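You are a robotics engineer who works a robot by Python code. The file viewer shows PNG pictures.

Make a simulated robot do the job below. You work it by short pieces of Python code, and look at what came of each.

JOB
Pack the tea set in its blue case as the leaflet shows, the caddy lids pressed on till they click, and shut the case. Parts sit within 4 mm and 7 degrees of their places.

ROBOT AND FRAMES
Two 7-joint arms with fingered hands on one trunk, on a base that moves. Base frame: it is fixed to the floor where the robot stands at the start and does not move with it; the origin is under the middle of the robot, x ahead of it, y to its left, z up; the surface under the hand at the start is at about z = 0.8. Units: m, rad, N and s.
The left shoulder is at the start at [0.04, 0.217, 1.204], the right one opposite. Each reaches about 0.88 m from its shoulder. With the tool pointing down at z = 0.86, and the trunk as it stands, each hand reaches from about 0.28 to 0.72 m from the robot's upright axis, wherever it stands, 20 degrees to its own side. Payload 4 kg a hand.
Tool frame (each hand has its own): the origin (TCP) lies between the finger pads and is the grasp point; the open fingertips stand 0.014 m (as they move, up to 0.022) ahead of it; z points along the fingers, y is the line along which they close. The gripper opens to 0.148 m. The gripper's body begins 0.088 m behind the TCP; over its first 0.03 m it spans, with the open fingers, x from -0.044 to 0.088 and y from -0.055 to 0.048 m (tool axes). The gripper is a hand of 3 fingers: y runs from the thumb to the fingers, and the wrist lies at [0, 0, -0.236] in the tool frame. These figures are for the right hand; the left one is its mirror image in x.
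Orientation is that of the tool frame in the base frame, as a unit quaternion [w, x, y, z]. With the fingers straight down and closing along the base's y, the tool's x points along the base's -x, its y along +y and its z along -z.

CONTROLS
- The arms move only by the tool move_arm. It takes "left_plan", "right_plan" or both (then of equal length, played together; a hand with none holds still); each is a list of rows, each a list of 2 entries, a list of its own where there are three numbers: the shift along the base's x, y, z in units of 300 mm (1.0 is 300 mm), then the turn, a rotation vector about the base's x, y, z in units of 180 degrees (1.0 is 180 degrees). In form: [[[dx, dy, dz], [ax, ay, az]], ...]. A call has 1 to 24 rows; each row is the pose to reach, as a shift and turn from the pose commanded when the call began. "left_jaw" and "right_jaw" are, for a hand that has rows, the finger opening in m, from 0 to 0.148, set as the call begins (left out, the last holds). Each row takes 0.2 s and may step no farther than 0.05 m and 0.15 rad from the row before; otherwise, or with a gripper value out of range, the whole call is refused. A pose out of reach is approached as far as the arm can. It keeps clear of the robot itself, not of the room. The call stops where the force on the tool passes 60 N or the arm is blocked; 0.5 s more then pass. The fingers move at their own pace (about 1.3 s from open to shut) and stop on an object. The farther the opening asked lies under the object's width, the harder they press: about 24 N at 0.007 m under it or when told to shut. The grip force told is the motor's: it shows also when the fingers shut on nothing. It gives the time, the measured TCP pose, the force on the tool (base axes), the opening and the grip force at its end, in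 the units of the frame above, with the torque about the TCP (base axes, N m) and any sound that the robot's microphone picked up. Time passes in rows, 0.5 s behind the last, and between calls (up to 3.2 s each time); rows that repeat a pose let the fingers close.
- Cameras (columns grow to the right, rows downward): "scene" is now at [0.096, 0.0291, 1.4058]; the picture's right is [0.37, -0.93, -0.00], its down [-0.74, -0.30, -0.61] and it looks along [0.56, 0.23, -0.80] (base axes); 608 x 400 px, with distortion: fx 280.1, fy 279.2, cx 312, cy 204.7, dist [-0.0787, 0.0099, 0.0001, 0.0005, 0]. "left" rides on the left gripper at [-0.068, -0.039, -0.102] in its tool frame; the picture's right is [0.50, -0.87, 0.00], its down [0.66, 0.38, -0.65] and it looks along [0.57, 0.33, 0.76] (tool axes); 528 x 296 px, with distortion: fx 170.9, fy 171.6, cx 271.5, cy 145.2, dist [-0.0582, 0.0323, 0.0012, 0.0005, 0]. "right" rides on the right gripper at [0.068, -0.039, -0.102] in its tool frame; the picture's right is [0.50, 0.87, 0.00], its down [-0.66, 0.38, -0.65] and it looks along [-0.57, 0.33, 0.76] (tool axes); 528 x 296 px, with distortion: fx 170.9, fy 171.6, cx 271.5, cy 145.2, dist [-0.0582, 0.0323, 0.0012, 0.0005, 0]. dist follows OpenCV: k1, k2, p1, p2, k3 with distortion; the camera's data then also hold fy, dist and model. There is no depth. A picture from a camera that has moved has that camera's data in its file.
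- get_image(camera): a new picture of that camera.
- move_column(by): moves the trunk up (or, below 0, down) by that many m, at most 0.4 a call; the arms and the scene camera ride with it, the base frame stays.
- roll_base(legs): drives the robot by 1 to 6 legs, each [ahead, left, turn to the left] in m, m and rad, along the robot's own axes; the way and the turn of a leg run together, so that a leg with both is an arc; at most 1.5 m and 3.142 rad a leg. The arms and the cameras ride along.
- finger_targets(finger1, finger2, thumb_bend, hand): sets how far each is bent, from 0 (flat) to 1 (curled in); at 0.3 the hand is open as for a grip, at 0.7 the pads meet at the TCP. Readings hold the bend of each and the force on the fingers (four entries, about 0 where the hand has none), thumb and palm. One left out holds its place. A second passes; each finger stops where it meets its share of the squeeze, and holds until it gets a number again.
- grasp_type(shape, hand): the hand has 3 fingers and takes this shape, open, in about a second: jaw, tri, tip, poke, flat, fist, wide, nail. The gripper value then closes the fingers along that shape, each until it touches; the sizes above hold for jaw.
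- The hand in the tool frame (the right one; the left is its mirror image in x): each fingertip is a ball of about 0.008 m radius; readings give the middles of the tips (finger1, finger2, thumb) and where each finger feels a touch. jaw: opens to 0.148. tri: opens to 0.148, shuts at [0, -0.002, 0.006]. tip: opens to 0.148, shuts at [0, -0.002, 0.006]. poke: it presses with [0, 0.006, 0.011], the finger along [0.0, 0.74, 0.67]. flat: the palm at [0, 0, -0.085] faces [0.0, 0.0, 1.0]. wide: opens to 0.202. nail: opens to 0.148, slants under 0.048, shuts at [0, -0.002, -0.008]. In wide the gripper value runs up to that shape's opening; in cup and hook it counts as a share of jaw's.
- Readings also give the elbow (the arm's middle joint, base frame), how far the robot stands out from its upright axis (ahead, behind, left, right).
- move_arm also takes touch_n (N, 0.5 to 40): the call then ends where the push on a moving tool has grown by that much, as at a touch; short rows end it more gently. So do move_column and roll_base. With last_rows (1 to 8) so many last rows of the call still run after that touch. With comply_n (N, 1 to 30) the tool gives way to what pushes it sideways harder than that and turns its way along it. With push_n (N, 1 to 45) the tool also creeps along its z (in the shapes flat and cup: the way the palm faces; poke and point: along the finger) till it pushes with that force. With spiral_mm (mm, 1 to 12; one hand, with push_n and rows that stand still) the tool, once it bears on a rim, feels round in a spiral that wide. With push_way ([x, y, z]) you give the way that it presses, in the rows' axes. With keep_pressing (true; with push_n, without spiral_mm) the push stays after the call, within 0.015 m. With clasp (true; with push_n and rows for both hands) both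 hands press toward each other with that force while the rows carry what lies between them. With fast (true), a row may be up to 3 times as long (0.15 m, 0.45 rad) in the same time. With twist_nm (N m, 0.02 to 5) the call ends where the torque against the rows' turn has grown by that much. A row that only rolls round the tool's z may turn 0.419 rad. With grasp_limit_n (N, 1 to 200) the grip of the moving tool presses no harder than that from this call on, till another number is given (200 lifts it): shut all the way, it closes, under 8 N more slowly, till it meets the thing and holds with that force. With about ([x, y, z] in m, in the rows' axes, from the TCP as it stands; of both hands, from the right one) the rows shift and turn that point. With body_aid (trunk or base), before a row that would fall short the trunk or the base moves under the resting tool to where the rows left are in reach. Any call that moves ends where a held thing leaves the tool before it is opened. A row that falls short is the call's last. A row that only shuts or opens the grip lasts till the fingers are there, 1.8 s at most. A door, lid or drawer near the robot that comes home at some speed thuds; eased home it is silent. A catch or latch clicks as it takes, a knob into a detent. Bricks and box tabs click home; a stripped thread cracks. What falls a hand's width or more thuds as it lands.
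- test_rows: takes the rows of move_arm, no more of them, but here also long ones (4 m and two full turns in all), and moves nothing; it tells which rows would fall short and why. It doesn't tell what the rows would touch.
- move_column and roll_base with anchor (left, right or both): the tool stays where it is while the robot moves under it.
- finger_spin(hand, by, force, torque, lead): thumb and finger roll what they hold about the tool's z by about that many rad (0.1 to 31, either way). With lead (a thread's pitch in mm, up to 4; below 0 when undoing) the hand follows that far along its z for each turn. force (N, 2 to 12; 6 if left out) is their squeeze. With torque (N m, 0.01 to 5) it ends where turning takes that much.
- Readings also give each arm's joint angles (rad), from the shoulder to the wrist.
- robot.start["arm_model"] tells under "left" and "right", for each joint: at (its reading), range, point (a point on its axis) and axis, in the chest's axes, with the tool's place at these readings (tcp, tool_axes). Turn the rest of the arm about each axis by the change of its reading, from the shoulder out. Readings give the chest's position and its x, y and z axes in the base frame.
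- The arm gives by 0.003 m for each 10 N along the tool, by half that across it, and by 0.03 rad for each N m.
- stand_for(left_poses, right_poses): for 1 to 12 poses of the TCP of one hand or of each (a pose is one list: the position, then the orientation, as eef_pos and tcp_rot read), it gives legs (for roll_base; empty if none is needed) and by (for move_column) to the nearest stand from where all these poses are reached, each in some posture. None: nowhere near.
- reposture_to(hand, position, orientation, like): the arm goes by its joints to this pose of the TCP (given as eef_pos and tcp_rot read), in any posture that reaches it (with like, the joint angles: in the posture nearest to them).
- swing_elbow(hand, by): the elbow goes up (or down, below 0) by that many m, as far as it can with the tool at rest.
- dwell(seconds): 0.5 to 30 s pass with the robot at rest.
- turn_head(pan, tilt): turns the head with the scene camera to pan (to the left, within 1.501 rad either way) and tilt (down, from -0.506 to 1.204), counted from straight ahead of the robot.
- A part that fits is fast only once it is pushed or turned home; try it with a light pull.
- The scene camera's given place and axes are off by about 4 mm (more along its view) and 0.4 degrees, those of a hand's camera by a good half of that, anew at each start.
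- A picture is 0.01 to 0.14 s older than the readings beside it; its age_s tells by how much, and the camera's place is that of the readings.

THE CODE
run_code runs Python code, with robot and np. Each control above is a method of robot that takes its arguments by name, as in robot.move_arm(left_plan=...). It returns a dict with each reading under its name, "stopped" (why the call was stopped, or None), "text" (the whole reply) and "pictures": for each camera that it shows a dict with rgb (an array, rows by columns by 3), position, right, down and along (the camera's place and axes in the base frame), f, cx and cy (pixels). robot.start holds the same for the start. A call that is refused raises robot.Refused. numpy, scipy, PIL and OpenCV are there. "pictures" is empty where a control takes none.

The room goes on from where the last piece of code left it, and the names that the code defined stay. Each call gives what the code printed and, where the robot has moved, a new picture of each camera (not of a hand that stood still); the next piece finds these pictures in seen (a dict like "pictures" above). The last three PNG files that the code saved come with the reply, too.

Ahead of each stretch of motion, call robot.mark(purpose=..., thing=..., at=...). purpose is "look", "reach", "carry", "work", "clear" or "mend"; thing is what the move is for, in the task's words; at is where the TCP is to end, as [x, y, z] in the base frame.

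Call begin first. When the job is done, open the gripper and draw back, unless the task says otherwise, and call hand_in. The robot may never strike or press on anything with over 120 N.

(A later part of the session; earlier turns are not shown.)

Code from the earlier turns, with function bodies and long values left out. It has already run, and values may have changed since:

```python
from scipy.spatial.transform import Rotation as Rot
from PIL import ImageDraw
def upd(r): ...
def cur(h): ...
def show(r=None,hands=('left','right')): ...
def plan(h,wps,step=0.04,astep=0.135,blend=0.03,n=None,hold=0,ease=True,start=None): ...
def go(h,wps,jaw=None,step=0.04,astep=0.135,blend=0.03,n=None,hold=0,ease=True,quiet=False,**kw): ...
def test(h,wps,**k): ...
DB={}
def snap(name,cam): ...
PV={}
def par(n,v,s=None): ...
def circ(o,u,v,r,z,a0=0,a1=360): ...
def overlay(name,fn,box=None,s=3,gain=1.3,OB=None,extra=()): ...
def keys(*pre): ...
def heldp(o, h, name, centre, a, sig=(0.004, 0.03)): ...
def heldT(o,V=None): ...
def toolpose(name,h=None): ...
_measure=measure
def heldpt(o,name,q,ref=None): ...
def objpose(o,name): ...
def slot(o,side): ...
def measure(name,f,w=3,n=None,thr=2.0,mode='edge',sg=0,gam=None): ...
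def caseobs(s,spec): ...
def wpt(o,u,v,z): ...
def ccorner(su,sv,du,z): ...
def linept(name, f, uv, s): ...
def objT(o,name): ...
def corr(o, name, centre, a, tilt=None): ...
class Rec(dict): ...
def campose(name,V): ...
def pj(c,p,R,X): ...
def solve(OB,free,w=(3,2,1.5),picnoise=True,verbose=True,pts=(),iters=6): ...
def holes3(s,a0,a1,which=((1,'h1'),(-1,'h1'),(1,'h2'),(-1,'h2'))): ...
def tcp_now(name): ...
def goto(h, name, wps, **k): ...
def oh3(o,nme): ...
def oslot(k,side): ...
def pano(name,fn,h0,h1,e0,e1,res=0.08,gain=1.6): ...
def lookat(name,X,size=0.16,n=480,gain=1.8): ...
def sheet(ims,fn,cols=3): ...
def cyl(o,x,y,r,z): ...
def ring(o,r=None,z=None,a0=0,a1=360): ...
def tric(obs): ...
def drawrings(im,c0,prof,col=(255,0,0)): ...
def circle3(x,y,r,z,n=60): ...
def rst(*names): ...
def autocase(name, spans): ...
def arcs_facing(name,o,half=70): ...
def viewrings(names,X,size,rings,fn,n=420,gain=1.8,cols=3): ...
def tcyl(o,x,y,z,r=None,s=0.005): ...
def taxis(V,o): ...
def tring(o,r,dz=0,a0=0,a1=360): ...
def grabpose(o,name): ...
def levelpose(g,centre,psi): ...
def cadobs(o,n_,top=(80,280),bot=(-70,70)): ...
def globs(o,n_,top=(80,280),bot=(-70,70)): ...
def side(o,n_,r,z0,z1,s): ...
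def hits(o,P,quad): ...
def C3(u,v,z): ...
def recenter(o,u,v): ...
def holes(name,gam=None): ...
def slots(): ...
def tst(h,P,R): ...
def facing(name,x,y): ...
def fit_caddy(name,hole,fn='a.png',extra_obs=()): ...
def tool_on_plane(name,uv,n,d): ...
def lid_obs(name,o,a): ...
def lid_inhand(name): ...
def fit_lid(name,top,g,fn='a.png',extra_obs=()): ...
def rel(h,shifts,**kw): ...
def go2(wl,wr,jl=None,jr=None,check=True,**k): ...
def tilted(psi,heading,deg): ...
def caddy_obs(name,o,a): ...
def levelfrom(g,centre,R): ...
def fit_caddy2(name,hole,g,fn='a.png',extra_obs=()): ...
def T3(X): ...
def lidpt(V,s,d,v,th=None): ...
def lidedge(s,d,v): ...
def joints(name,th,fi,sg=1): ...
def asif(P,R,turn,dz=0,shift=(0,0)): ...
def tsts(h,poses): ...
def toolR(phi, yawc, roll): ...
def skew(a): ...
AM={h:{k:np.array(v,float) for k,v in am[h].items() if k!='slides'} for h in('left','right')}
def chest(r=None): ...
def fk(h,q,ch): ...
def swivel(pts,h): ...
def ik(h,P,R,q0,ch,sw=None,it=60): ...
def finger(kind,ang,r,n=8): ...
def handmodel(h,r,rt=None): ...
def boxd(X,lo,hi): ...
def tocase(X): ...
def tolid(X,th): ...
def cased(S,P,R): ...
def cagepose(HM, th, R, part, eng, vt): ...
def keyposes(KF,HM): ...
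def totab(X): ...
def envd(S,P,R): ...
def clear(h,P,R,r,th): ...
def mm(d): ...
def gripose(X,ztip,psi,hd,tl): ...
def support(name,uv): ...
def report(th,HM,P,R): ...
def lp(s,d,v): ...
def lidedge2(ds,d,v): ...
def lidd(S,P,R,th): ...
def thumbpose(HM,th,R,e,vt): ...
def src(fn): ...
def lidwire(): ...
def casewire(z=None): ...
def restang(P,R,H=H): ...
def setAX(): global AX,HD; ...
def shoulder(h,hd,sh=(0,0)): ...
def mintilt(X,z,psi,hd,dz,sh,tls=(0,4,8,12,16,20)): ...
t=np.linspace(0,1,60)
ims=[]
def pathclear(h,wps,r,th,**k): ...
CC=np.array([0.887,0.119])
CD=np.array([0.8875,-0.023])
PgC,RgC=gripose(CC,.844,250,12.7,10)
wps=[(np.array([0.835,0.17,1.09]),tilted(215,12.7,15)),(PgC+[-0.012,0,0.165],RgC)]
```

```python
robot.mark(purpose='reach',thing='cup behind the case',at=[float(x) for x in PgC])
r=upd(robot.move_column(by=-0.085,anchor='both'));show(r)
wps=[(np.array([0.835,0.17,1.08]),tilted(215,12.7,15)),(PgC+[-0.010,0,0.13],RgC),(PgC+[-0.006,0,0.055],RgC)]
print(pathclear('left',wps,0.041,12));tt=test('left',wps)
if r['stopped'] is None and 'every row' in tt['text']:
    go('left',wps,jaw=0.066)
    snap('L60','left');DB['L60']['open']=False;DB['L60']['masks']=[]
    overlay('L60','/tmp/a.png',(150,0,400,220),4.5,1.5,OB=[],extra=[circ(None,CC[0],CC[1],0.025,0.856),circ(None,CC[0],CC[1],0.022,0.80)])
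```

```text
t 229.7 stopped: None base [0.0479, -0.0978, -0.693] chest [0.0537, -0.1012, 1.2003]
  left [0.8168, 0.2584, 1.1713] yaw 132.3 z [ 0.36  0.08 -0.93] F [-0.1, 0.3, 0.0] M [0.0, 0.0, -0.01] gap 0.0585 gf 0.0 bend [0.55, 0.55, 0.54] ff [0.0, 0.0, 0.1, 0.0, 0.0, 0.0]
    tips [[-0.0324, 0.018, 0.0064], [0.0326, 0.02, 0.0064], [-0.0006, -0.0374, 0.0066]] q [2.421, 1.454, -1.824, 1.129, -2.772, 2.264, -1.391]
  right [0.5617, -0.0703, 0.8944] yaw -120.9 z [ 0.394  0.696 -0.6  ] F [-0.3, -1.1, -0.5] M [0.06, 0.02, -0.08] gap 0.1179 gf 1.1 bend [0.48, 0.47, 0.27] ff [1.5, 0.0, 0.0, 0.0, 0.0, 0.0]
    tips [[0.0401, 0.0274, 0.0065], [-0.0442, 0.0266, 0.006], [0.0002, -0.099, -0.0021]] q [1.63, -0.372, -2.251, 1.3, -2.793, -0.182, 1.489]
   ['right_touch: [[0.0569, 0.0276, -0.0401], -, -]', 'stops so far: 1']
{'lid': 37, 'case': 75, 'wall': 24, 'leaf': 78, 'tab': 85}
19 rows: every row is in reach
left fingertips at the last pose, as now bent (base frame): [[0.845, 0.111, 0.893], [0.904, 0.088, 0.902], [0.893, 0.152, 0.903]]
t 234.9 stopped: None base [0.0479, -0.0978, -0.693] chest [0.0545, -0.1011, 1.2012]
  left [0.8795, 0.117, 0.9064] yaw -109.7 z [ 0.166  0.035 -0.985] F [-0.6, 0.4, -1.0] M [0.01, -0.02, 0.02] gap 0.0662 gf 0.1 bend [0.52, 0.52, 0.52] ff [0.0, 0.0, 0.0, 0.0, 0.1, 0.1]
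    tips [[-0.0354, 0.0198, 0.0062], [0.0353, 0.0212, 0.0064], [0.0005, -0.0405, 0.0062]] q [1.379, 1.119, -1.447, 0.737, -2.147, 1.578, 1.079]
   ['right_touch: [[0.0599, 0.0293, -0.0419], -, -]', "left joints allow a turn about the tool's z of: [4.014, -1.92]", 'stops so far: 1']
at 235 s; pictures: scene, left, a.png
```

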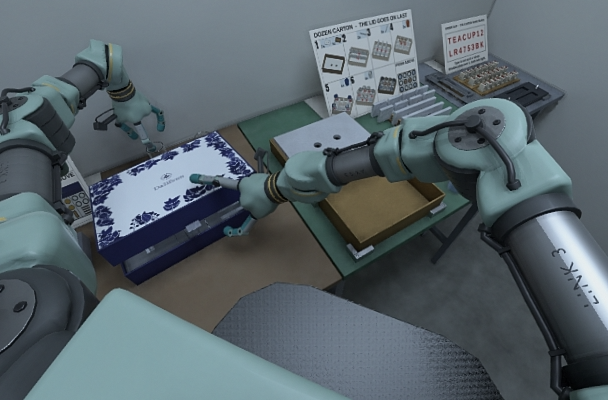

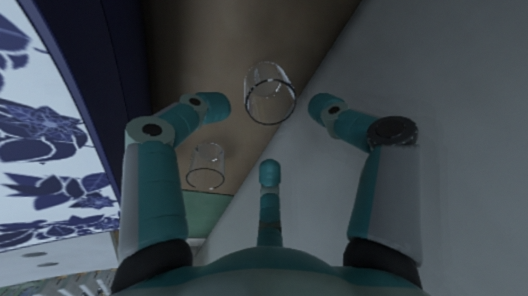

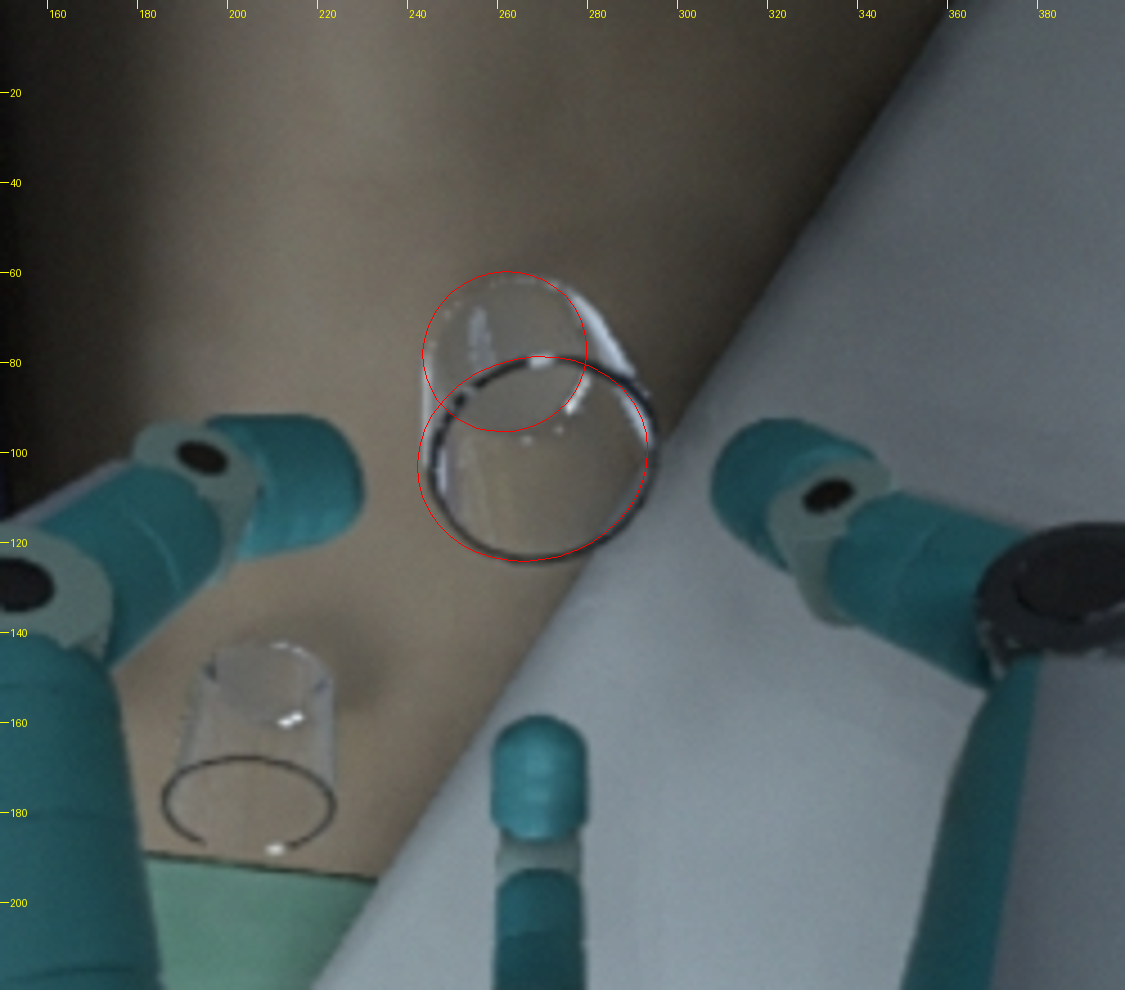

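```python
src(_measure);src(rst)
cyl('cC',CC[0]+0.002,CC[1]+0.001,0.025,0.856);cyl('cD',CD[0],CD[1],0.025,0.856)
par('cup.R',0.025,0.0005);par('cup.z',0.856,0.001)
def rim(o,a0=0,a1=360): return circ(None,o+'.x',o+'.y','cup.R','cup.z',a0,a1)
OB=[(n,rim(o),dict(mode='dark',thr=1.5)) for n in ('L60',) for o in ('cC','cD')]
try:
    solve(OB,['cC.x','cC.y','cD.x','cD.y','cup.R','cup.z'],w=(4,2,1.5))
    overlay('L60','/tmp/a.png',(170,50,320,200),6,1.5)
except Exception as e: print(e)
```

```text
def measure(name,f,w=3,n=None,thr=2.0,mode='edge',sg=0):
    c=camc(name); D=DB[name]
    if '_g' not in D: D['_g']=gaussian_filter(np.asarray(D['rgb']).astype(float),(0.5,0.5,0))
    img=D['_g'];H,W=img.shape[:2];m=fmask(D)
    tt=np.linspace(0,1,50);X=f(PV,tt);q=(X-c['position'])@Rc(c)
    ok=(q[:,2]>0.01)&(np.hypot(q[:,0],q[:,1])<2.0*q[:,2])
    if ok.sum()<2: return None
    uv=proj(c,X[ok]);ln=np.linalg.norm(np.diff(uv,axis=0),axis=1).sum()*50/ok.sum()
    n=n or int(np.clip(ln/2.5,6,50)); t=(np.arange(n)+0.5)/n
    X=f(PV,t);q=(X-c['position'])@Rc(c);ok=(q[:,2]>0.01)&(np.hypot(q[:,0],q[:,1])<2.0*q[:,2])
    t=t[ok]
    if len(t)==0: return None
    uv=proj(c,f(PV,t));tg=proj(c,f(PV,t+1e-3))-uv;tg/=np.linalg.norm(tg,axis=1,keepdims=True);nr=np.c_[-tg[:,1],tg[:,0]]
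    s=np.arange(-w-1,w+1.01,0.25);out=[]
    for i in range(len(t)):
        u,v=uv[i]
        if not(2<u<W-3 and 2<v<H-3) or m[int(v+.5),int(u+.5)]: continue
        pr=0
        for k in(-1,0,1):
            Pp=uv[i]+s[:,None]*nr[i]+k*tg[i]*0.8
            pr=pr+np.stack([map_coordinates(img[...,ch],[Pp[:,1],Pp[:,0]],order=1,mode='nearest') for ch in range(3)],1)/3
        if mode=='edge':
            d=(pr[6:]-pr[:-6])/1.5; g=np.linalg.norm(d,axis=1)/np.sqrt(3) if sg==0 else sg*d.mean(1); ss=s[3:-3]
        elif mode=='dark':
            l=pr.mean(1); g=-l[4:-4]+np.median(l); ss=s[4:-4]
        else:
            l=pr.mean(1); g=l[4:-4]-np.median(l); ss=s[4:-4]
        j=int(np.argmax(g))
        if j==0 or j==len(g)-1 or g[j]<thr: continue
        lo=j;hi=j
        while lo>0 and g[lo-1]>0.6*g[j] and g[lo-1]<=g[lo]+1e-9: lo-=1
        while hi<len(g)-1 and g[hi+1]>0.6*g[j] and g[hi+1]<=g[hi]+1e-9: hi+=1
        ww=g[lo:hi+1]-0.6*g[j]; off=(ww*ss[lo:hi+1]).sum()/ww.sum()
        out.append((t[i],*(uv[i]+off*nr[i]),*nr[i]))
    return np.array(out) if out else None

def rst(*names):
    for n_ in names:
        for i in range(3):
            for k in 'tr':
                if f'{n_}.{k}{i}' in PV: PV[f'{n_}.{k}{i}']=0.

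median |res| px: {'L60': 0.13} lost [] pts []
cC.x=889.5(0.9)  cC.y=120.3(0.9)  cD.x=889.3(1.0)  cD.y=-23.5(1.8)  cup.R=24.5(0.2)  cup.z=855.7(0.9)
at 235 s; pictures: a.png
```

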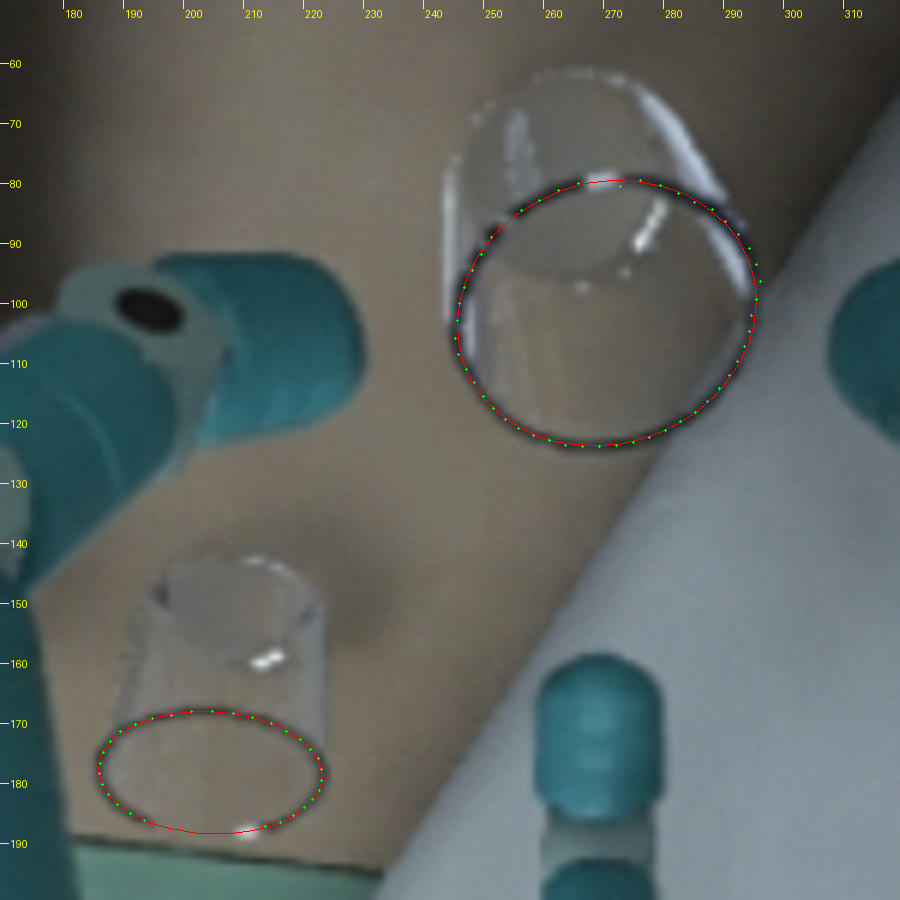

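```python
CC=np.array([PV['cC.x'],PV['cC.y']]);CD=np.array([PV['cD.x'],PV['cD.y']])
PgC,RgC=gripose(CC,.841,250,12.7,10)
print(tst('left',PgC,RgC),mm(clear('left',PgC,RgC,0.041,12)))
robot.mark(purpose='reach',thing='cup behind the case',at=[float(x) for x in PgC])
r=goto('left','L60',[(PgC+[0,0,0.035],RgC),(PgC,RgC)],step=0.016,blend=0.01)
if r['stopped'] is None and np.linalg.norm(r['left_wrist_force'])<3:
    go('left',[(None,None)],jaw=0,n=1,grasp_limit_n=8)
    snap('L61','left');DB['L61']['open']=False;DB['L61']['masks']=[]
```

```text
every row is in reach {'lid': 40, 'case': 55, 'wall': 15, 'leaf': 94, 'tab': 27}
t 236.4 stopped: None base [0.0479, -0.0978, -0.693] chest [0.0545, -0.1012, 1.2012]
  left [0.8892, 0.1202, 0.8475] yaw -109.2 z [ 0.165  0.044 -0.985] F [0.1, -0.1, -0.1] M [-0.04, -0.04, -0.03] gap 0.0662 gf 0.1 bend [0.52, 0.52, 0.52] ff [0.0, 0.1, 0.0, 0.0, 0.0, 0.0]
    tips [[-0.0354, 0.0198, 0.0062], [0.0353, 0.0212, 0.0064], [0.0005, -0.0405, 0.0062]] q [1.265, 0.976, -1.396, 0.431, -2.056, 1.445, 0.967]
   ['right_touch: [[0.0602, 0.0285, -0.0423], -, -]', "left joints allow a turn about the tool's z of: [4.014, -2.269]", 'stops so far: 1']
t 238.0 stopped: None base [0.0479, -0.0978, -0.693] chest [0.0547, -0.1012, 1.2012]
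  left [0.8895, 0.1204, 0.8485] yaw -109.2 z [ 0.165  0.044 -0.985] F [0.3, 0.4, 0.7] M [0.02, 0.04, -0.02] gap 0.0486 gf 8.0 bend [0.58, 0.58, 0.57] ff [5.7, 5.9, 0.0, 0.0, 5.8, 0.0]
    tips [[-0.0268, 0.0157, 0.0044], [0.0261, 0.0155, 0.0052], [0.0005, -0.0311, 0.0051]] q [1.264, 0.974, -1.395, 0.428, -2.056, 1.443, 0.967]
   ['left_mean force: [-0.07, 0.02, 0.19]', 'left_touch: [[-0.0231, 0.0116, 0.0059], [0.0205, 0.0126, 0.0051], [-0.0004, -0.0251, 0.004]]', 'right_mean force: [-1.6, -0.4, -0.68]', 'right_touch: [[0.0604, 0.0288, -0.042], -, -]', "left joints allow a turn about the tool's z of: [4.014, -2.269]", 'stops so far: 1']
at 238 s; pictures: scene, left
```

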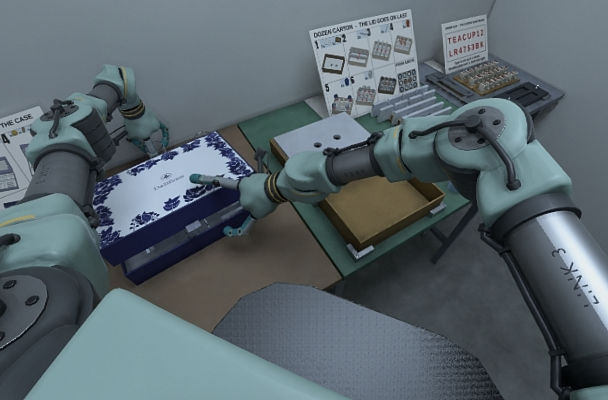

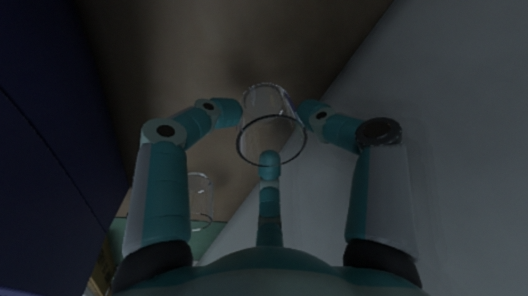

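```python
def fit_cup(name,X,fn='/tmp/a.png',n0=(0,0),s=0.002,w=(4,2,1.5),extra=(),free=(),box=(215,60,325,185)):
    P,R=toolpose(name)[:2];a=facing(name,X[0],X[1]);rst(name)
    tcyl('ch',*X,s=s);PV['ch.tx'],PV['ch.ty']=n0
    far=a+180
    OB=[(name,tring('ch',0.0245,0,far+25,far+335),dict(mode='dark',thr=1.5))]
    solve(OB+list(extra),keys('ch')+list(free),w=w)
    overlay(name,fn,box,8,2.0,extra=[tring('ch',0.0215,-0.0565)])
    n=taxis(PV,'ch');print('tilt %.1f deg'%np.degrees(np.arccos(n[2])),'foot',np.round(np.array([PV['ch.x'],PV['ch.y'],PV['ch.z']])-0.0567*n,4))
    return grabpose('ch',name)
g=fit_cup('L61',[CC[0],CC[1],0.8557]);print(g)
```

```text
median |res| px: {'L61': 0.09} lost [] pts []
ch.x=890.4(0.7)  ch.y=121.0(0.7)  ch.z=855.9(0.8)  ch.tx=-15.3(9.7)  ch.ty=-2.4(9.4)
tilt 0.9 deg foot [0.8912 0.1211 0.7992]
(array([ 0.0026, -0.0017, -0.0094]), array([ 0.1267, -0.0915, -0.9877]))
at 238 s; pictures: a.png
```

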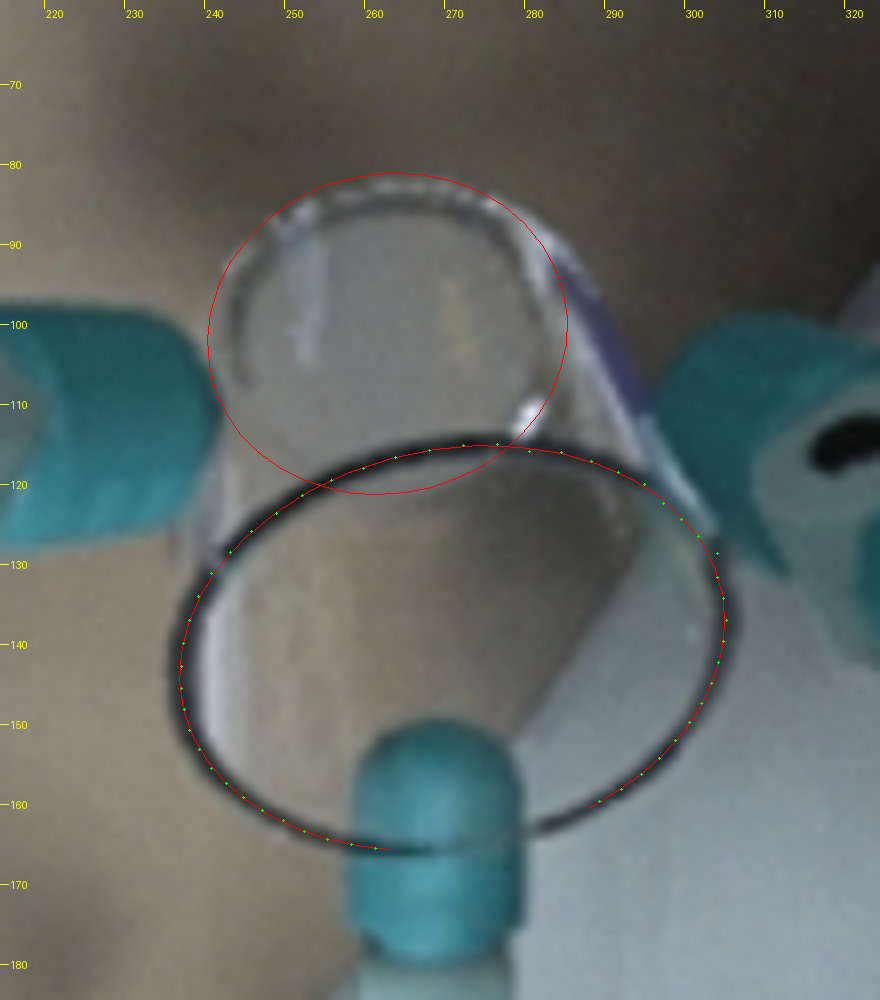

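```python
def heldspheres(g,r=0.025,h=0.057):
    return np.array([np.r_[g[0]-g[1]*d,r] for d in (0.0,h-0.03,h-0.012)])
def pathclear(h,wps,r,th,held=None,**k):
    p0,R0=cur(h);rows=plan(h,wps,**k);out={};prev=np.zeros((2,3))
    for i,row in enumerate(rows):
        row=np.array(row)
        for s in (0.33,0.67,1):
            x=prev+(row-prev)*s;P=p0+x[0]*0.3;R=Rot.from_rotvec(x[1]*np.pi)*R0;c=clear(h,P,R,r,th)
            if held is not None:
                w,l,t_=envd(held,P,R);c.update(hlid=lidd(held,P,R,th).min(),hcase=cased(held,P,R).min(),hwall=w.min(),hleaf=l.min())
            for kk,v in c.items(): out[kk]=min(out.get(kk,9),v)
        prev=row
    return mm(out)
gC=(g[0],cur('left')[1].inv().apply([0,0,1.]))
P0,R0_=cur('left');SPOT1=np.array([0.44,0.291]);SPOT2=np.array([0.418,0.389])
Rs=Rot.from_euler('z',-15,degrees=True)*R0_
Ps,Rs=levelfrom(gC,[*SPOT1,0.8557],Rs)
wps=[(P0+[-0.004,0,0.09],R0_),(np.array([0.80,0.135,1.02]),R0_),(np.array([0.53,0.235,1.04]),Rs),(Ps+[0,0,0.11],Rs),(Ps+[0,0,0.012],Rs)]
print(pathclear('left',wps,0.032,12.5,heldspheres(gC),blend=0.04));tt=test('left',wps,blend=0.04)
```

```text
{'lid': 38, 'case': 62, 'wall': 16, 'leaf': 95, 'tab': 38, 'hlid': 33, 'hcase': 96, 'hwall': 24, 'hleaf': 119}
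20 rows: every row is in reach
left fingertips at the last pose, as now bent (base frame): [[0.407, 0.293, 0.847], [0.451, 0.263, 0.855], [0.456, 0.316, 0.855]]
at 238 s; pictures: scene
```

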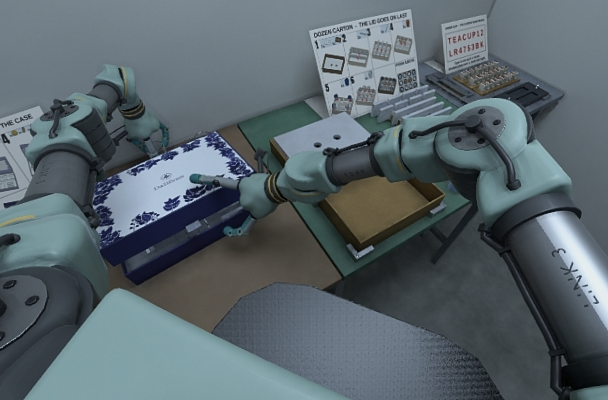

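```python
robot.mark(purpose='carry',thing='cup from behind the case',at=[float(x) for x in Ps])
r=go('left',wps,blend=0.04);show(r,('right',))
snap('L62','left');DB['L62']['open']=False;DB['L62']['masks']=[]
P,R=cur('left');g2=fit_cup('L62',P+R.apply(gC[0]));print(g2,g)
```

```text
t 243.6 stopped: None base [0.0479, -0.0978, -0.693] chest [0.0525, -0.0993, 1.2012]
  left [0.4371, 0.2907, 0.8565] yaw -124.4 z [ 0.175 -0.003 -0.985] F [-0.2, 0.0, -1.7] M [-0.03, 0.01, 0.03] gap 0.0483 gf 8.1 bend [0.58, 0.58, 0.57] ff [5.9, 6.3, 0.0, 0.0, 7.2, 0.0]
    tips [[-0.0268, 0.0158, 0.0043], [0.0261, 0.0155, 0.0052], [0.0005, -0.0311, 0.0051]] q [1.45, 2.466, -2.032, 2.309, -2.309, 1.138, 1.304]
   ['left_touch: [[-0.0227, 0.0111, 0.0058], [0.0208, 0.011, 0.0054], [0.0002, -0.0265, 0.0039]]', 'right_touch: [[0.0575, 0.0278, -0.0383], -, -]', "left joints allow a turn about the tool's z of: [5.585, -1.92]", 'stops so far: 1']
t 243.6 stopped: None base [0.0479, -0.0978, -0.693] chest [0.0525, -0.0993, 1.2012]
  right [0.5617, -0.0715, 0.8955] yaw -120.9 z [ 0.394  0.696 -0.6  ] F [-1.0, 0.2, -1.3] M [0.03, 0.05, -0.16] gap 0.1178 gf 1.1 bend [0.48, 0.47, 0.27] ff [1.7, 0.0, 0.1, 0.0, 0.0, 0.0]
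    tips [[0.0401, 0.0274, 0.0065], [-0.0442, 0.0266, 0.006], [0.0002, -0.099, -0.0021]] q [1.621, -0.375, -2.26, 1.283, -2.78, -0.195, 1.482]
   ['left_touch: [[-0.0227, 0.0111, 0.0058], [0.0208, 0.011, 0.0054], [0.0002, -0.0265, 0.0039]]', 'right_touch: [[0.0575, 0.0278, -0.0383], -, -]', "left joints allow a turn about the tool's z of: [5.585, -1.92]", 'stops so far: 1']
median |res| px: {'L62': 0.08} lost [] pts []
ch.x=439.4(0.7)  ch.y=291.4(0.7)  ch.z=866.4(0.8)  ch.tx=-21.4(9.3)  ch.ty=2.0(9.7)
tilt 1.2 deg foot [0.4406 0.2913 0.8097]
(array([ 0.0025, -0.0027, -0.01  ]), array([ 0.1261, -0.0894, -0.988 ])) (array([ 0.0026, -0.0017, -0.0094]), array([ 0.1267, -0.0915, -0.9877]))
at 244 s; pictures: scene, left, a.png
```

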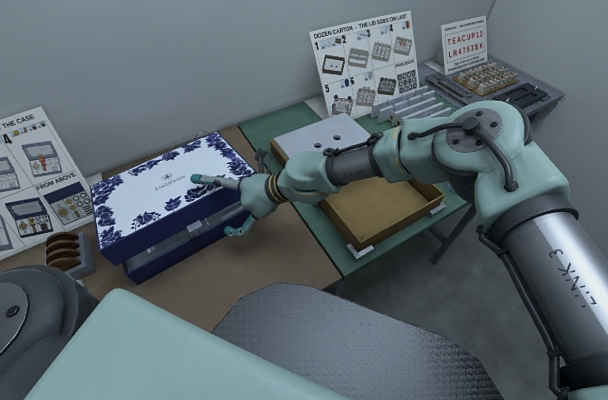

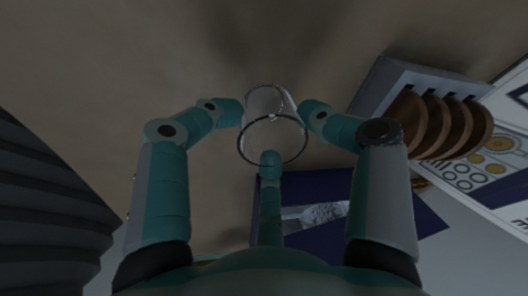

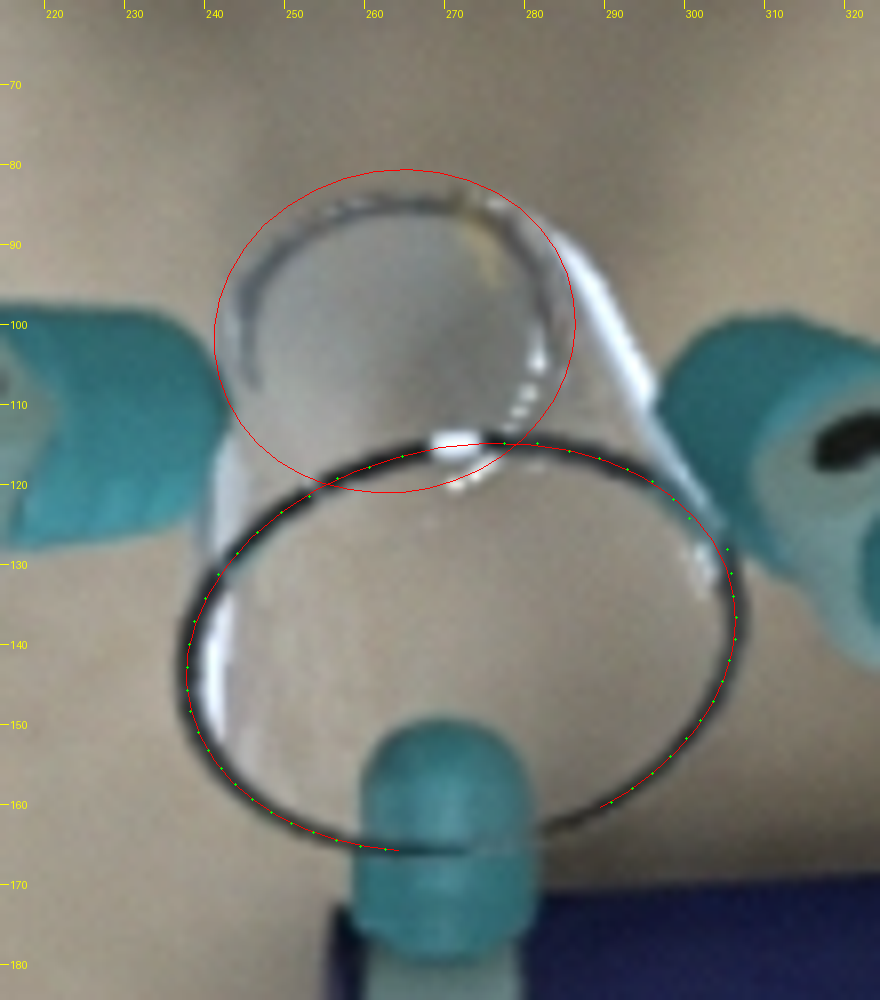

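```python
r=rel('left',[(0,0,-0.005),(0,0,-0.009),(0,0,-0.0115),(0,0,-0.0135)],touch_n=2.5)
print(cur('left')[0])
```

```text
t 245.2 stopped: stopped in row 4 (left hand): the force on the tool changed by as much as was asked; the commanded pose now lies on the row's line, as far along as the tool got base [0.0479, -0.0978, -0.693] chest [0.0522, -0.0991, 1.2017]
  left [0.438, 0.2904, 0.8469] yaw -124.4 z [ 0.175 -0.003 -0.985] F [0.4, -0.7, -0.4] M [0.01, 0.0, -0.03] gap 0.0486 gf 8.2 bend [0.58, 0.58, 0.57] ff [5.5, 6.4, 0.1, 0.1, 7.2, 0.1]
    tips [[-0.0257, 0.0152, 0.0049], [0.0271, 0.0141, 0.0048], [0.0005, -0.0311, 0.0051]] q [1.419, 2.435, -2.068, 2.297, -2.323, 1.066, 1.368]
   ['left_touch: [[-0.0215, 0.0105, 0.0068], [0.0226, 0.0113, 0.0043], [-0.0004, -0.0264, 0.0036]]', 'right_touch: [[0.0573, 0.0279, -0.0392], -, -]', "left joints allow a turn about the tool's z of: [5.585, -1.92]", 'stops so far: 1', "stopped in row 4 (left hand): the force on the tool changed by as much as was asked; the commanded pose now lies on the row's line, as far along as the tool got"]
[0.438  0.2904 0.8469]
at 245 s; pictures: scene, left
```

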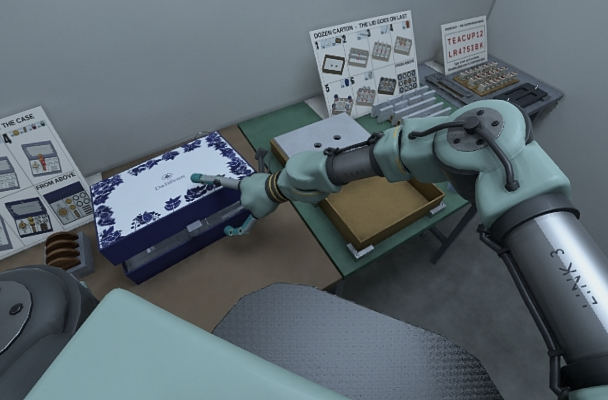

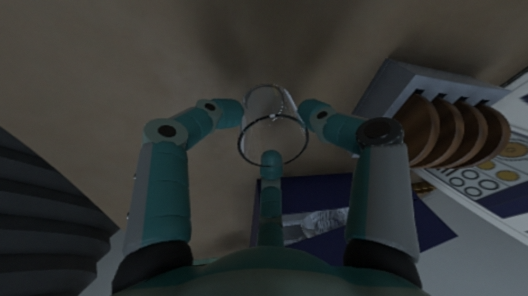

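```python
P0,R0_=cur('left')
PgD,RgD=gripose(CD,.841,198,-5,9)
print(tst('left',PgD,RgD),mm(clear('left',PgD,RgD,0.041,12.5)))
wps=[(P0+[0,0,0.07],R0_),(np.array([0.52,0.22,1.01]),R0_),(np.array([0.84,0.005,0.99]),RgD),(PgD+[-0.002,0,0.10],RgD),(PgD+[-0.002,0,0.05],RgD)]
print(pathclear('left',wps,0.041,12.5,blend=0.04));tt=test('left',wps,blend=0.04)
if 'every row' in tt['text']:
    robot.mark(purpose='clear',thing='cup from behind the case',at=[float(x) for x in P0+[0,0,0.07]])
    go('left',[(None,None)],jaw=0.066,n=1,quiet=True)
    robot.mark(purpose='reach',thing='second cup behind the case',at=[float(x) for x in PgD])
    r=go('left',wps,blend=0.04)
    snap('L63','left');DB['L63']['open']=False;DB['L63']['masks']=[]
    cyl('cD',CD[0],CD[1],0.025,0.856);par('cup.R',0.0245,0.0002);par('cup.z',0.8557,0.0007)
    solve([('L63',rim('cD'),dict(mode='dark',thr=1.5))],['cD.x','cD.y','cup.R','cup.z'],w=(4,2,1.5))
    overlay('L63','/tmp/a.png',(200,40,350,190),6,1.8)
```

```text
every row is in reach {'lid': 23, 'case': 43, 'wall': 17, 'leaf': 228, 'tab': 29}
{'lid': 18, 'case': 62, 'wall': 19, 'leaf': 165, 'tab': 35}
19 rows: every row is in reach
left fingertips at the last pose, as now bent (base frame): [[0.865, -0.003, 0.888], [0.881, -0.052, 0.891], [0.916, -0.014, 0.896]]
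t 251.7 stopped: None base [0.0479, -0.0978, -0.693] chest [0.0557, -0.1022, 1.2024]
  left [0.8852, -0.022, 0.8963] yaw -161.7 z [ 0.155 -0.017 -0.988] F [0.2, -0.3, -0.8] M [0.02, -0.05, -0.01] gap 0.0667 gf 0.0 bend [0.53, 0.52, 0.52] ff [0.0, 0.1, 0.0, 0.0, 0.0, 0.1]
    tips [[-0.0344, 0.0203, 0.005], [0.0352, 0.0201, 0.0056], [-0.0007, -0.0415, 0.0052]] q [1.269, 0.84, -1.025, 0.625, -2.524, 1.726, 0.213]
   ['right_touch: [[0.0578, 0.0279, -0.0388], -, -]', "left joints allow a turn about the tool's z of: [3.316, -2.793]", 'stops so far: 1']
median |res| px: {'L63': 0.17} lost [] pts []
cD.x=887.9(0.7)  cD.y=-25.5(0.9)  cup.R=24.5(0.1)  cup.z=855.6(0.6)
at 252 s; pictures: scene, left, a.png
```

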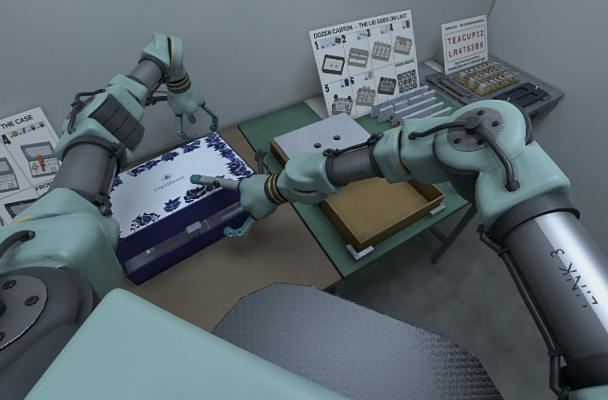

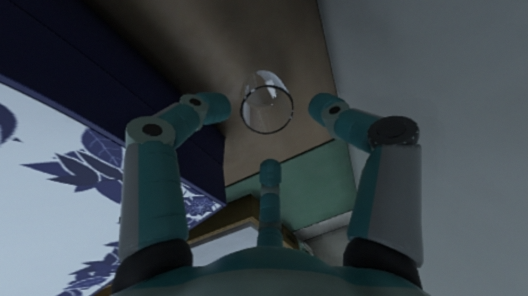

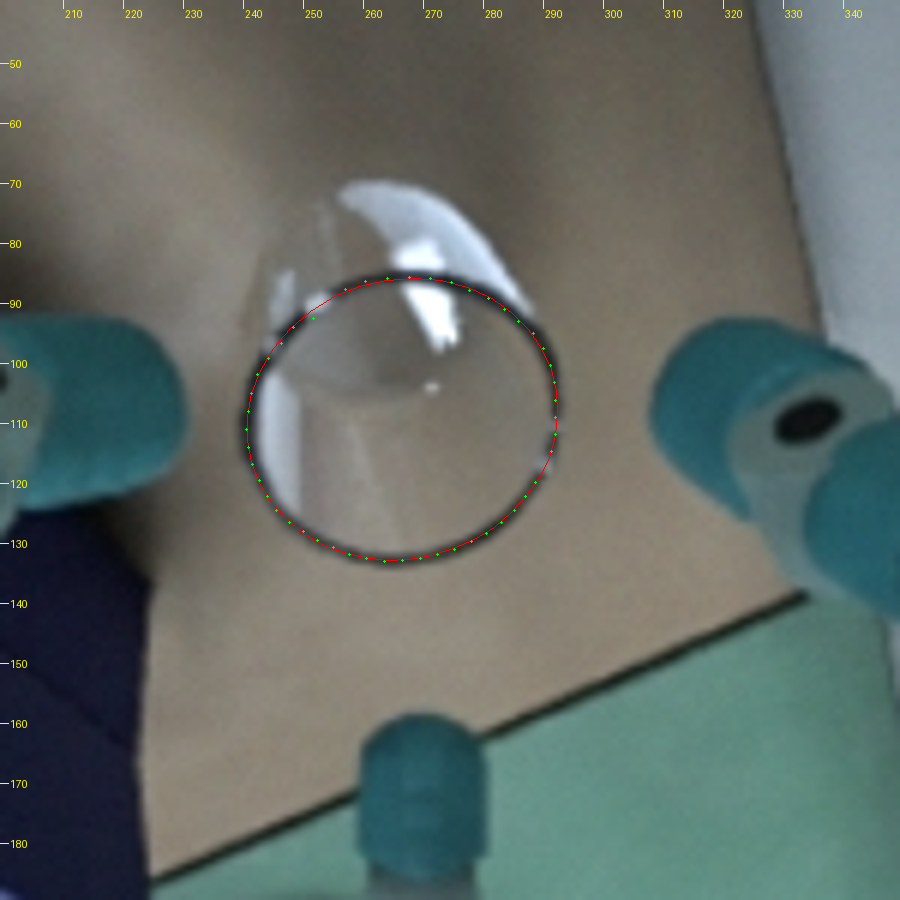

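```python
CD=np.array([PV['cD.x'],PV['cD.y']])
PgD,RgD=gripose(CD,.841,198,-5,9)
robot.mark(purpose='reach',thing='second cup behind the case',at=[float(x) for x in PgD])
r=goto('left','L63',[(PgD+[0,0,0.033],RgD),(PgD,RgD)],step=0.016,blend=0.01)
if r['stopped'] is None and np.linalg.norm(r['left_wrist_force'])<3:
    go('left',[(None,None)],jaw=0,n=1,grasp_limit_n=8)
    snap('L64','left');DB['L64']['open']=False;DB['L64']['masks']=[]
    g=fit_cup('L64',[CD[0],CD[1],0.8557]);print(g)
    gD=(g[0],cur('left')[1].inv().apply([0,0,1.]))
    P0,R0_=cur('left');Rs=Rot.from_euler('z',35,degrees=True)*R0_
    Ps,Rs=levelfrom(gD,[*SPOT2,0.8557],Rs)
    wps=[(P0+[0.002,0,0.11],R0_),(np.array([0.82,0.02,1.02]),R0_),(np.array([0.52,0.28,1.04]),Rs),(Ps+[0,0,0.11],Rs),(Ps+[0,0,0.012],Rs)]
    print(pathclear('left',wps,0.032,12.5,heldspheres(gD),blend=0.04));tt=test('left',wps,blend=0.04)
```

```text
t 253.2 stopped: None base [0.0479, -0.0978, -0.693] chest [0.0558, -0.1023, 1.2024]
  left [0.8911, -0.0259, 0.8482] yaw -161.7 z [ 0.153 -0.007 -0.988] F [0.0, 0.5, 0.4] M [-0.04, -0.01, 0.03] gap 0.0667 gf 0.0 bend [0.53, 0.52, 0.52] ff [0.0, 0.0, 0.0, 0.0, 0.0, 0.1]
    tips [[-0.0344, 0.0203, 0.005], [0.0352, 0.0201, 0.0056], [-0.0007, -0.0415, 0.0052]] q [1.264, 0.698, -0.993, 0.302, -2.485, 1.55, 0.124]
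   ['right_touch: [[0.0574, 0.0278, -0.0389], -, -]', "left joints allow a turn about the tool's z of: [3.142, -2.967]", 'stops so far: 1']
t 255.1 stopped: None base [0.0479, -0.0978, -0.693] chest [0.0558, -0.1025, 1.2024]
  left [0.8912, -0.0261, 0.848] yaw -161.8 z [ 0.153 -0.007 -0.988] F [-0.1, 0.4, 0.5] M [0.0, 0.02, 0.04] gap 0.0474 gf 7.7 bend [0.57, 0.58, 0.57] ff [6.4, 5.9, 0.0, 0.0, 5.9, 0.0]
    tips [[-0.0263, 0.0158, 0.0047], [0.0255, 0.0155, 0.0055], [-0.0008, -0.0302, 0.0057]] q [1.265, 0.696, -0.993, 0.298, -2.485, 1.548, 0.122]
   ['left_mean force: [0.07, 0.02, 0.12]', 'left_touch: [[-0.0224, 0.0138, 0.0055], [0.0198, 0.0124, 0.0041], [-0.0009, -0.0234, 0.0038]]', 'right_mean force: [-1.24, -0.5, -0.87]', 'right_touch: [[0.0576, 0.0279, -0.0387], -, -]', "left joints allow a turn about the tool's z of: [3.142, -2.967]", 'stops so far: 1']
median |res| px: {'L64': 0.08} lost [] pts []
ch.x=889.9(0.7)  ch.y=-26.3(0.7)  ch.z=856.2(0.8)  ch.tx=-13.3(9.8)  ch.ty=0.8(11.9)
tilt 0.8 deg foot [ 0.8907 -0.0263  0.7995]
(array([ 0.0005, -0.0012, -0.0098]), array([ 0.0512, -0.1298, -0.9902]))
{'lid': 25, 'case': 50, 'wall': 18, 'leaf': 162, 'tab': 39, 'hlid': 34, 'hcase': 60, 'hwall': 55, 'hleaf': 160}
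23 rows: left hand would fall short: row 19, 20, 21, 22, 23 (row 19: joint 2, 5 at its end (1 is at the shoulder); short by 0.008 m and 0.0 rad; another posture of the arm reaches the last pose; with body_aid the robot looks for a place from which the rows are in reach)
left fingertips at the last pose, as now bent (base frame): [[0.385, 0.393, 0.849], [0.428, 0.362, 0.853], [0.434, 0.413, 0.858]]
at 255 s; pictures: scene, left, a.png
```

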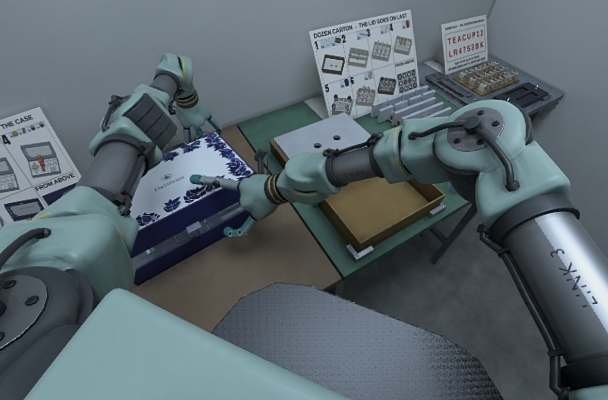

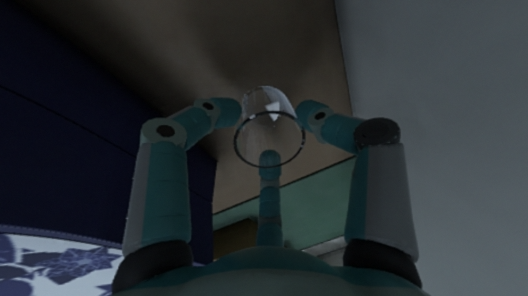

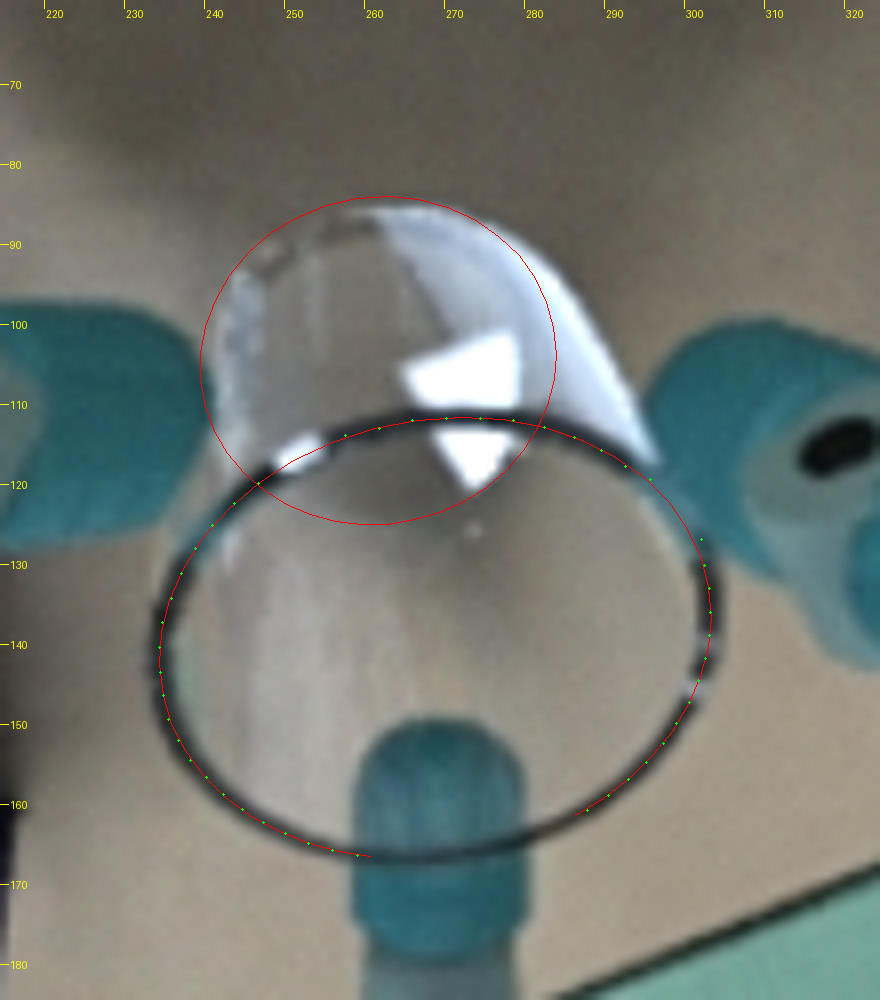

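```python
for sp in [(0.435,0.385),(0.445,0.385),(0.45,0.40),(0.46,0.43),(0.36,0.26),(0.38,0.21)]:
    s=''
    for dy in (-20,0,20,35,55):
        Rs=Rot.from_euler('z',dy,degrees=True)*R0_
        Ps,Rs=levelfrom(gD,[*sp,0.8557],Rs)
        wps=[(P0+[0.002,0,0.11],R0_),(np.array([0.82,0.02,1.02]),R0_),(np.array([0.53,0.28,1.03]),Rs),(Ps+[0,0,0.10],Rs),(Ps,Rs)]
        tx=robot.test_rows(left_plan=plan('left',wps,blend=0.04,step=0.045))['text'].split('\n')[0]
        s+=' | %d %s'%(dy,'ok' if 'every row' in tx else tx[tx.find('(')+1:tx.find('(')+30])
    print(sp,s)
```

```text
(0.435, 0.385)  | -20 ok | 0 ok | 20 ok | 35 ok | 55 ok
(0.445, 0.385)  | -20 ok | 0 ok | 20 ok | 35 ok | 55 ok
(0.45, 0.4)  | -20 ok | 0 ok | 20 ok | 35 ok | 55 ok
(0.46, 0.43)  | -20 ok | 0 ok | 20 ok | 35 ok | 55 ok
(0.36, 0.26)  | -20 row 17: joint 2 at its end (1 | 0 row 17: joint 2 at its end (1 | 20 row 17: joint 2, 4 at its end | 35 row 17: joint 2, 4 at its end | 55 row 17: joint 4 at its end (1
(0.38, 0.21)  | -20 row 17: joint 2, 4 at its end | 0 row 17: joint 4 at its end (1 | 20 row 17: joint 4 at its end (1 | 35 row 17: joint 4 at its end (1 | 55 row 17: joint 4 at its end (1
at 255 s; pictures: scene
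```

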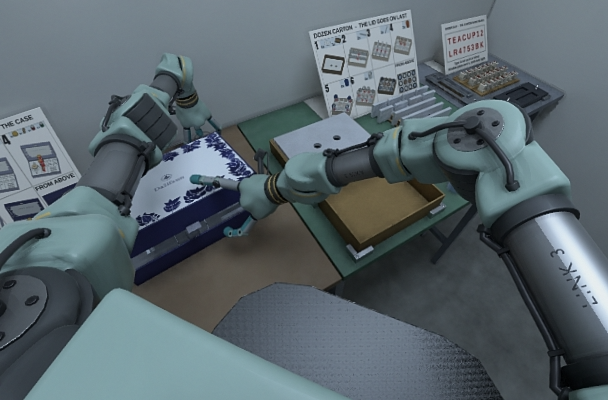

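```python
SPOT2=np.array([0.44,0.39])
Ps,Rs=levelfrom(gD,[*SPOT2,0.8557],R0_)
wps=[(P0+[0.002,0,0.11],R0_),(np.array([0.82,0.02,1.02]),R0_),(np.array([0.53,0.29,1.035]),Rs),(Ps+[0,0,0.11],Rs),(Ps+[0,0,0.011],Rs)]
print(pathclear('left',wps,0.032,12.5,heldspheres(gD),blend=0.04));tt=test('left',wps,blend=0.04)
if 'every row' in tt['text']:
    robot.mark(purpose='carry',thing='second cup from behind the case',at=[float(x) for x in Ps])
    r=go('left',wps,blend=0.04)
    snap('L65','left');DB['L65']['open']=False;DB['L65']['masks']=[]
    P,R=cur('left');g2=fit_cup('L65',P+R.apply(gD[0]));print(g2)
    h=PV['ch.z']-0.8557
    if r['stopped'] is None and 0.004<h<0.02 and np.hypot(PV['ch.tx'],PV['ch.ty'])<0.05:
        r=rel('left',[(0,0,-h*0.45),(0,0,-h*0.8),(0,0,-h-0.0005),(0,0,-h-0.003)],touch_n=2.5)
```

```text
{'lid': 25, 'case': 50, 'wall': 18, 'leaf': 158, 'tab': 39, 'hlid': 33, 'hcase': 60, 'hwall': 55, 'hleaf': 152}
23 rows: every row is in reach
left fingertips at the last pose, as now bent (base frame): [[0.415, 0.411, 0.848], [0.432, 0.361, 0.852], [0.467, 0.399, 0.857]]
t 262.1 stopped: None base [0.0479, -0.0978, -0.693] chest [0.0535, -0.0989, 1.2044]
  left [0.4386, 0.3903, 0.8563] yaw -161.9 z [ 0.153 -0.013 -0.988] F [0.6, 0.4, 0.2] M [0.0, 0.03, 0.0] gap 0.0475 gf 7.6 bend [0.57, 0.59, 0.57] ff [6.5, 6.2, 0.0, 0.0, 5.2, 0.0]
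    tips [[-0.0269, 0.0165, 0.0059], [0.0252, 0.0138, 0.0046], [-0.0008, -0.0302, 0.0057]] q [1.264, 2.452, -2.035, 1.974, -1.84, 0.833, 0.281]
   ['left_touch: [[-0.0219, 0.013, 0.0056], [0.0202, 0.0137, 0.0051], [-0.0012, -0.0239, 0.0037]]', 'right_touch: [[0.0572, 0.0277, -0.0386], -, -]', "left joints allow a turn about the tool's z of: [3.316, -2.793]", 'stops so far: 1']
median |res| px: {'L65': 0.07} lost [] pts []
ch.x=437.9(0.7)  ch.y=390.5(0.7)  ch.z=865.2(0.8)  ch.tx=-35.6(9.9)  ch.ty=8.0(12.0)
tilt 2.1 deg foot [0.4399 0.3901 0.8085]
(array([ 0.0004, -0.0013, -0.0099]), array([ 0.0407, -0.1126, -0.9928]))
t 263.7 stopped: stopped in row 4 (left hand): the force on the tool changed by as much as was asked; the commanded pose now lies on the row's line, as far along as the tool got base [0.0479, -0.0978, -0.693] chest [0.0535, -0.0988, 1.2044]
  left [0.4381, 0.3889, 0.848] yaw -162.0 z [ 0.153 -0.013 -0.988] F [-0.7, 0.5, 0.3] M [0.0, -0.01, -0.02] gap 0.0475 gf 7.5 bend [0.57, 0.59, 0.57] ff [6.8, 6.3, 0.0, 0.1, 5.6, 0.1]
    tips [[-0.0273, 0.0156, 0.0051], [0.0252, 0.0138, 0.0046], [-0.0008, -0.0302, 0.0057]] q [1.279, 2.438, -2.063, 1.965, -1.855, 0.817, 0.298]
   ['left_touch: [[-0.0214, 0.0128, 0.0063], [0.02, 0.0135, 0.0051], [-0.0015, -0.0253, 0.0043]]', 'right_touch: [[0.0572, 0.028, -0.0395], -, -]', "left joints allow a turn about the tool's z of: [3.316, -2.793]", 'stops so far: 1', "stopped in row 4 (left hand): the force on the tool changed by as much as was asked; the commanded pose now lies on the row's line, as far along as the tool got"]
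at 264 s; pictures: scene, left, a.png
```

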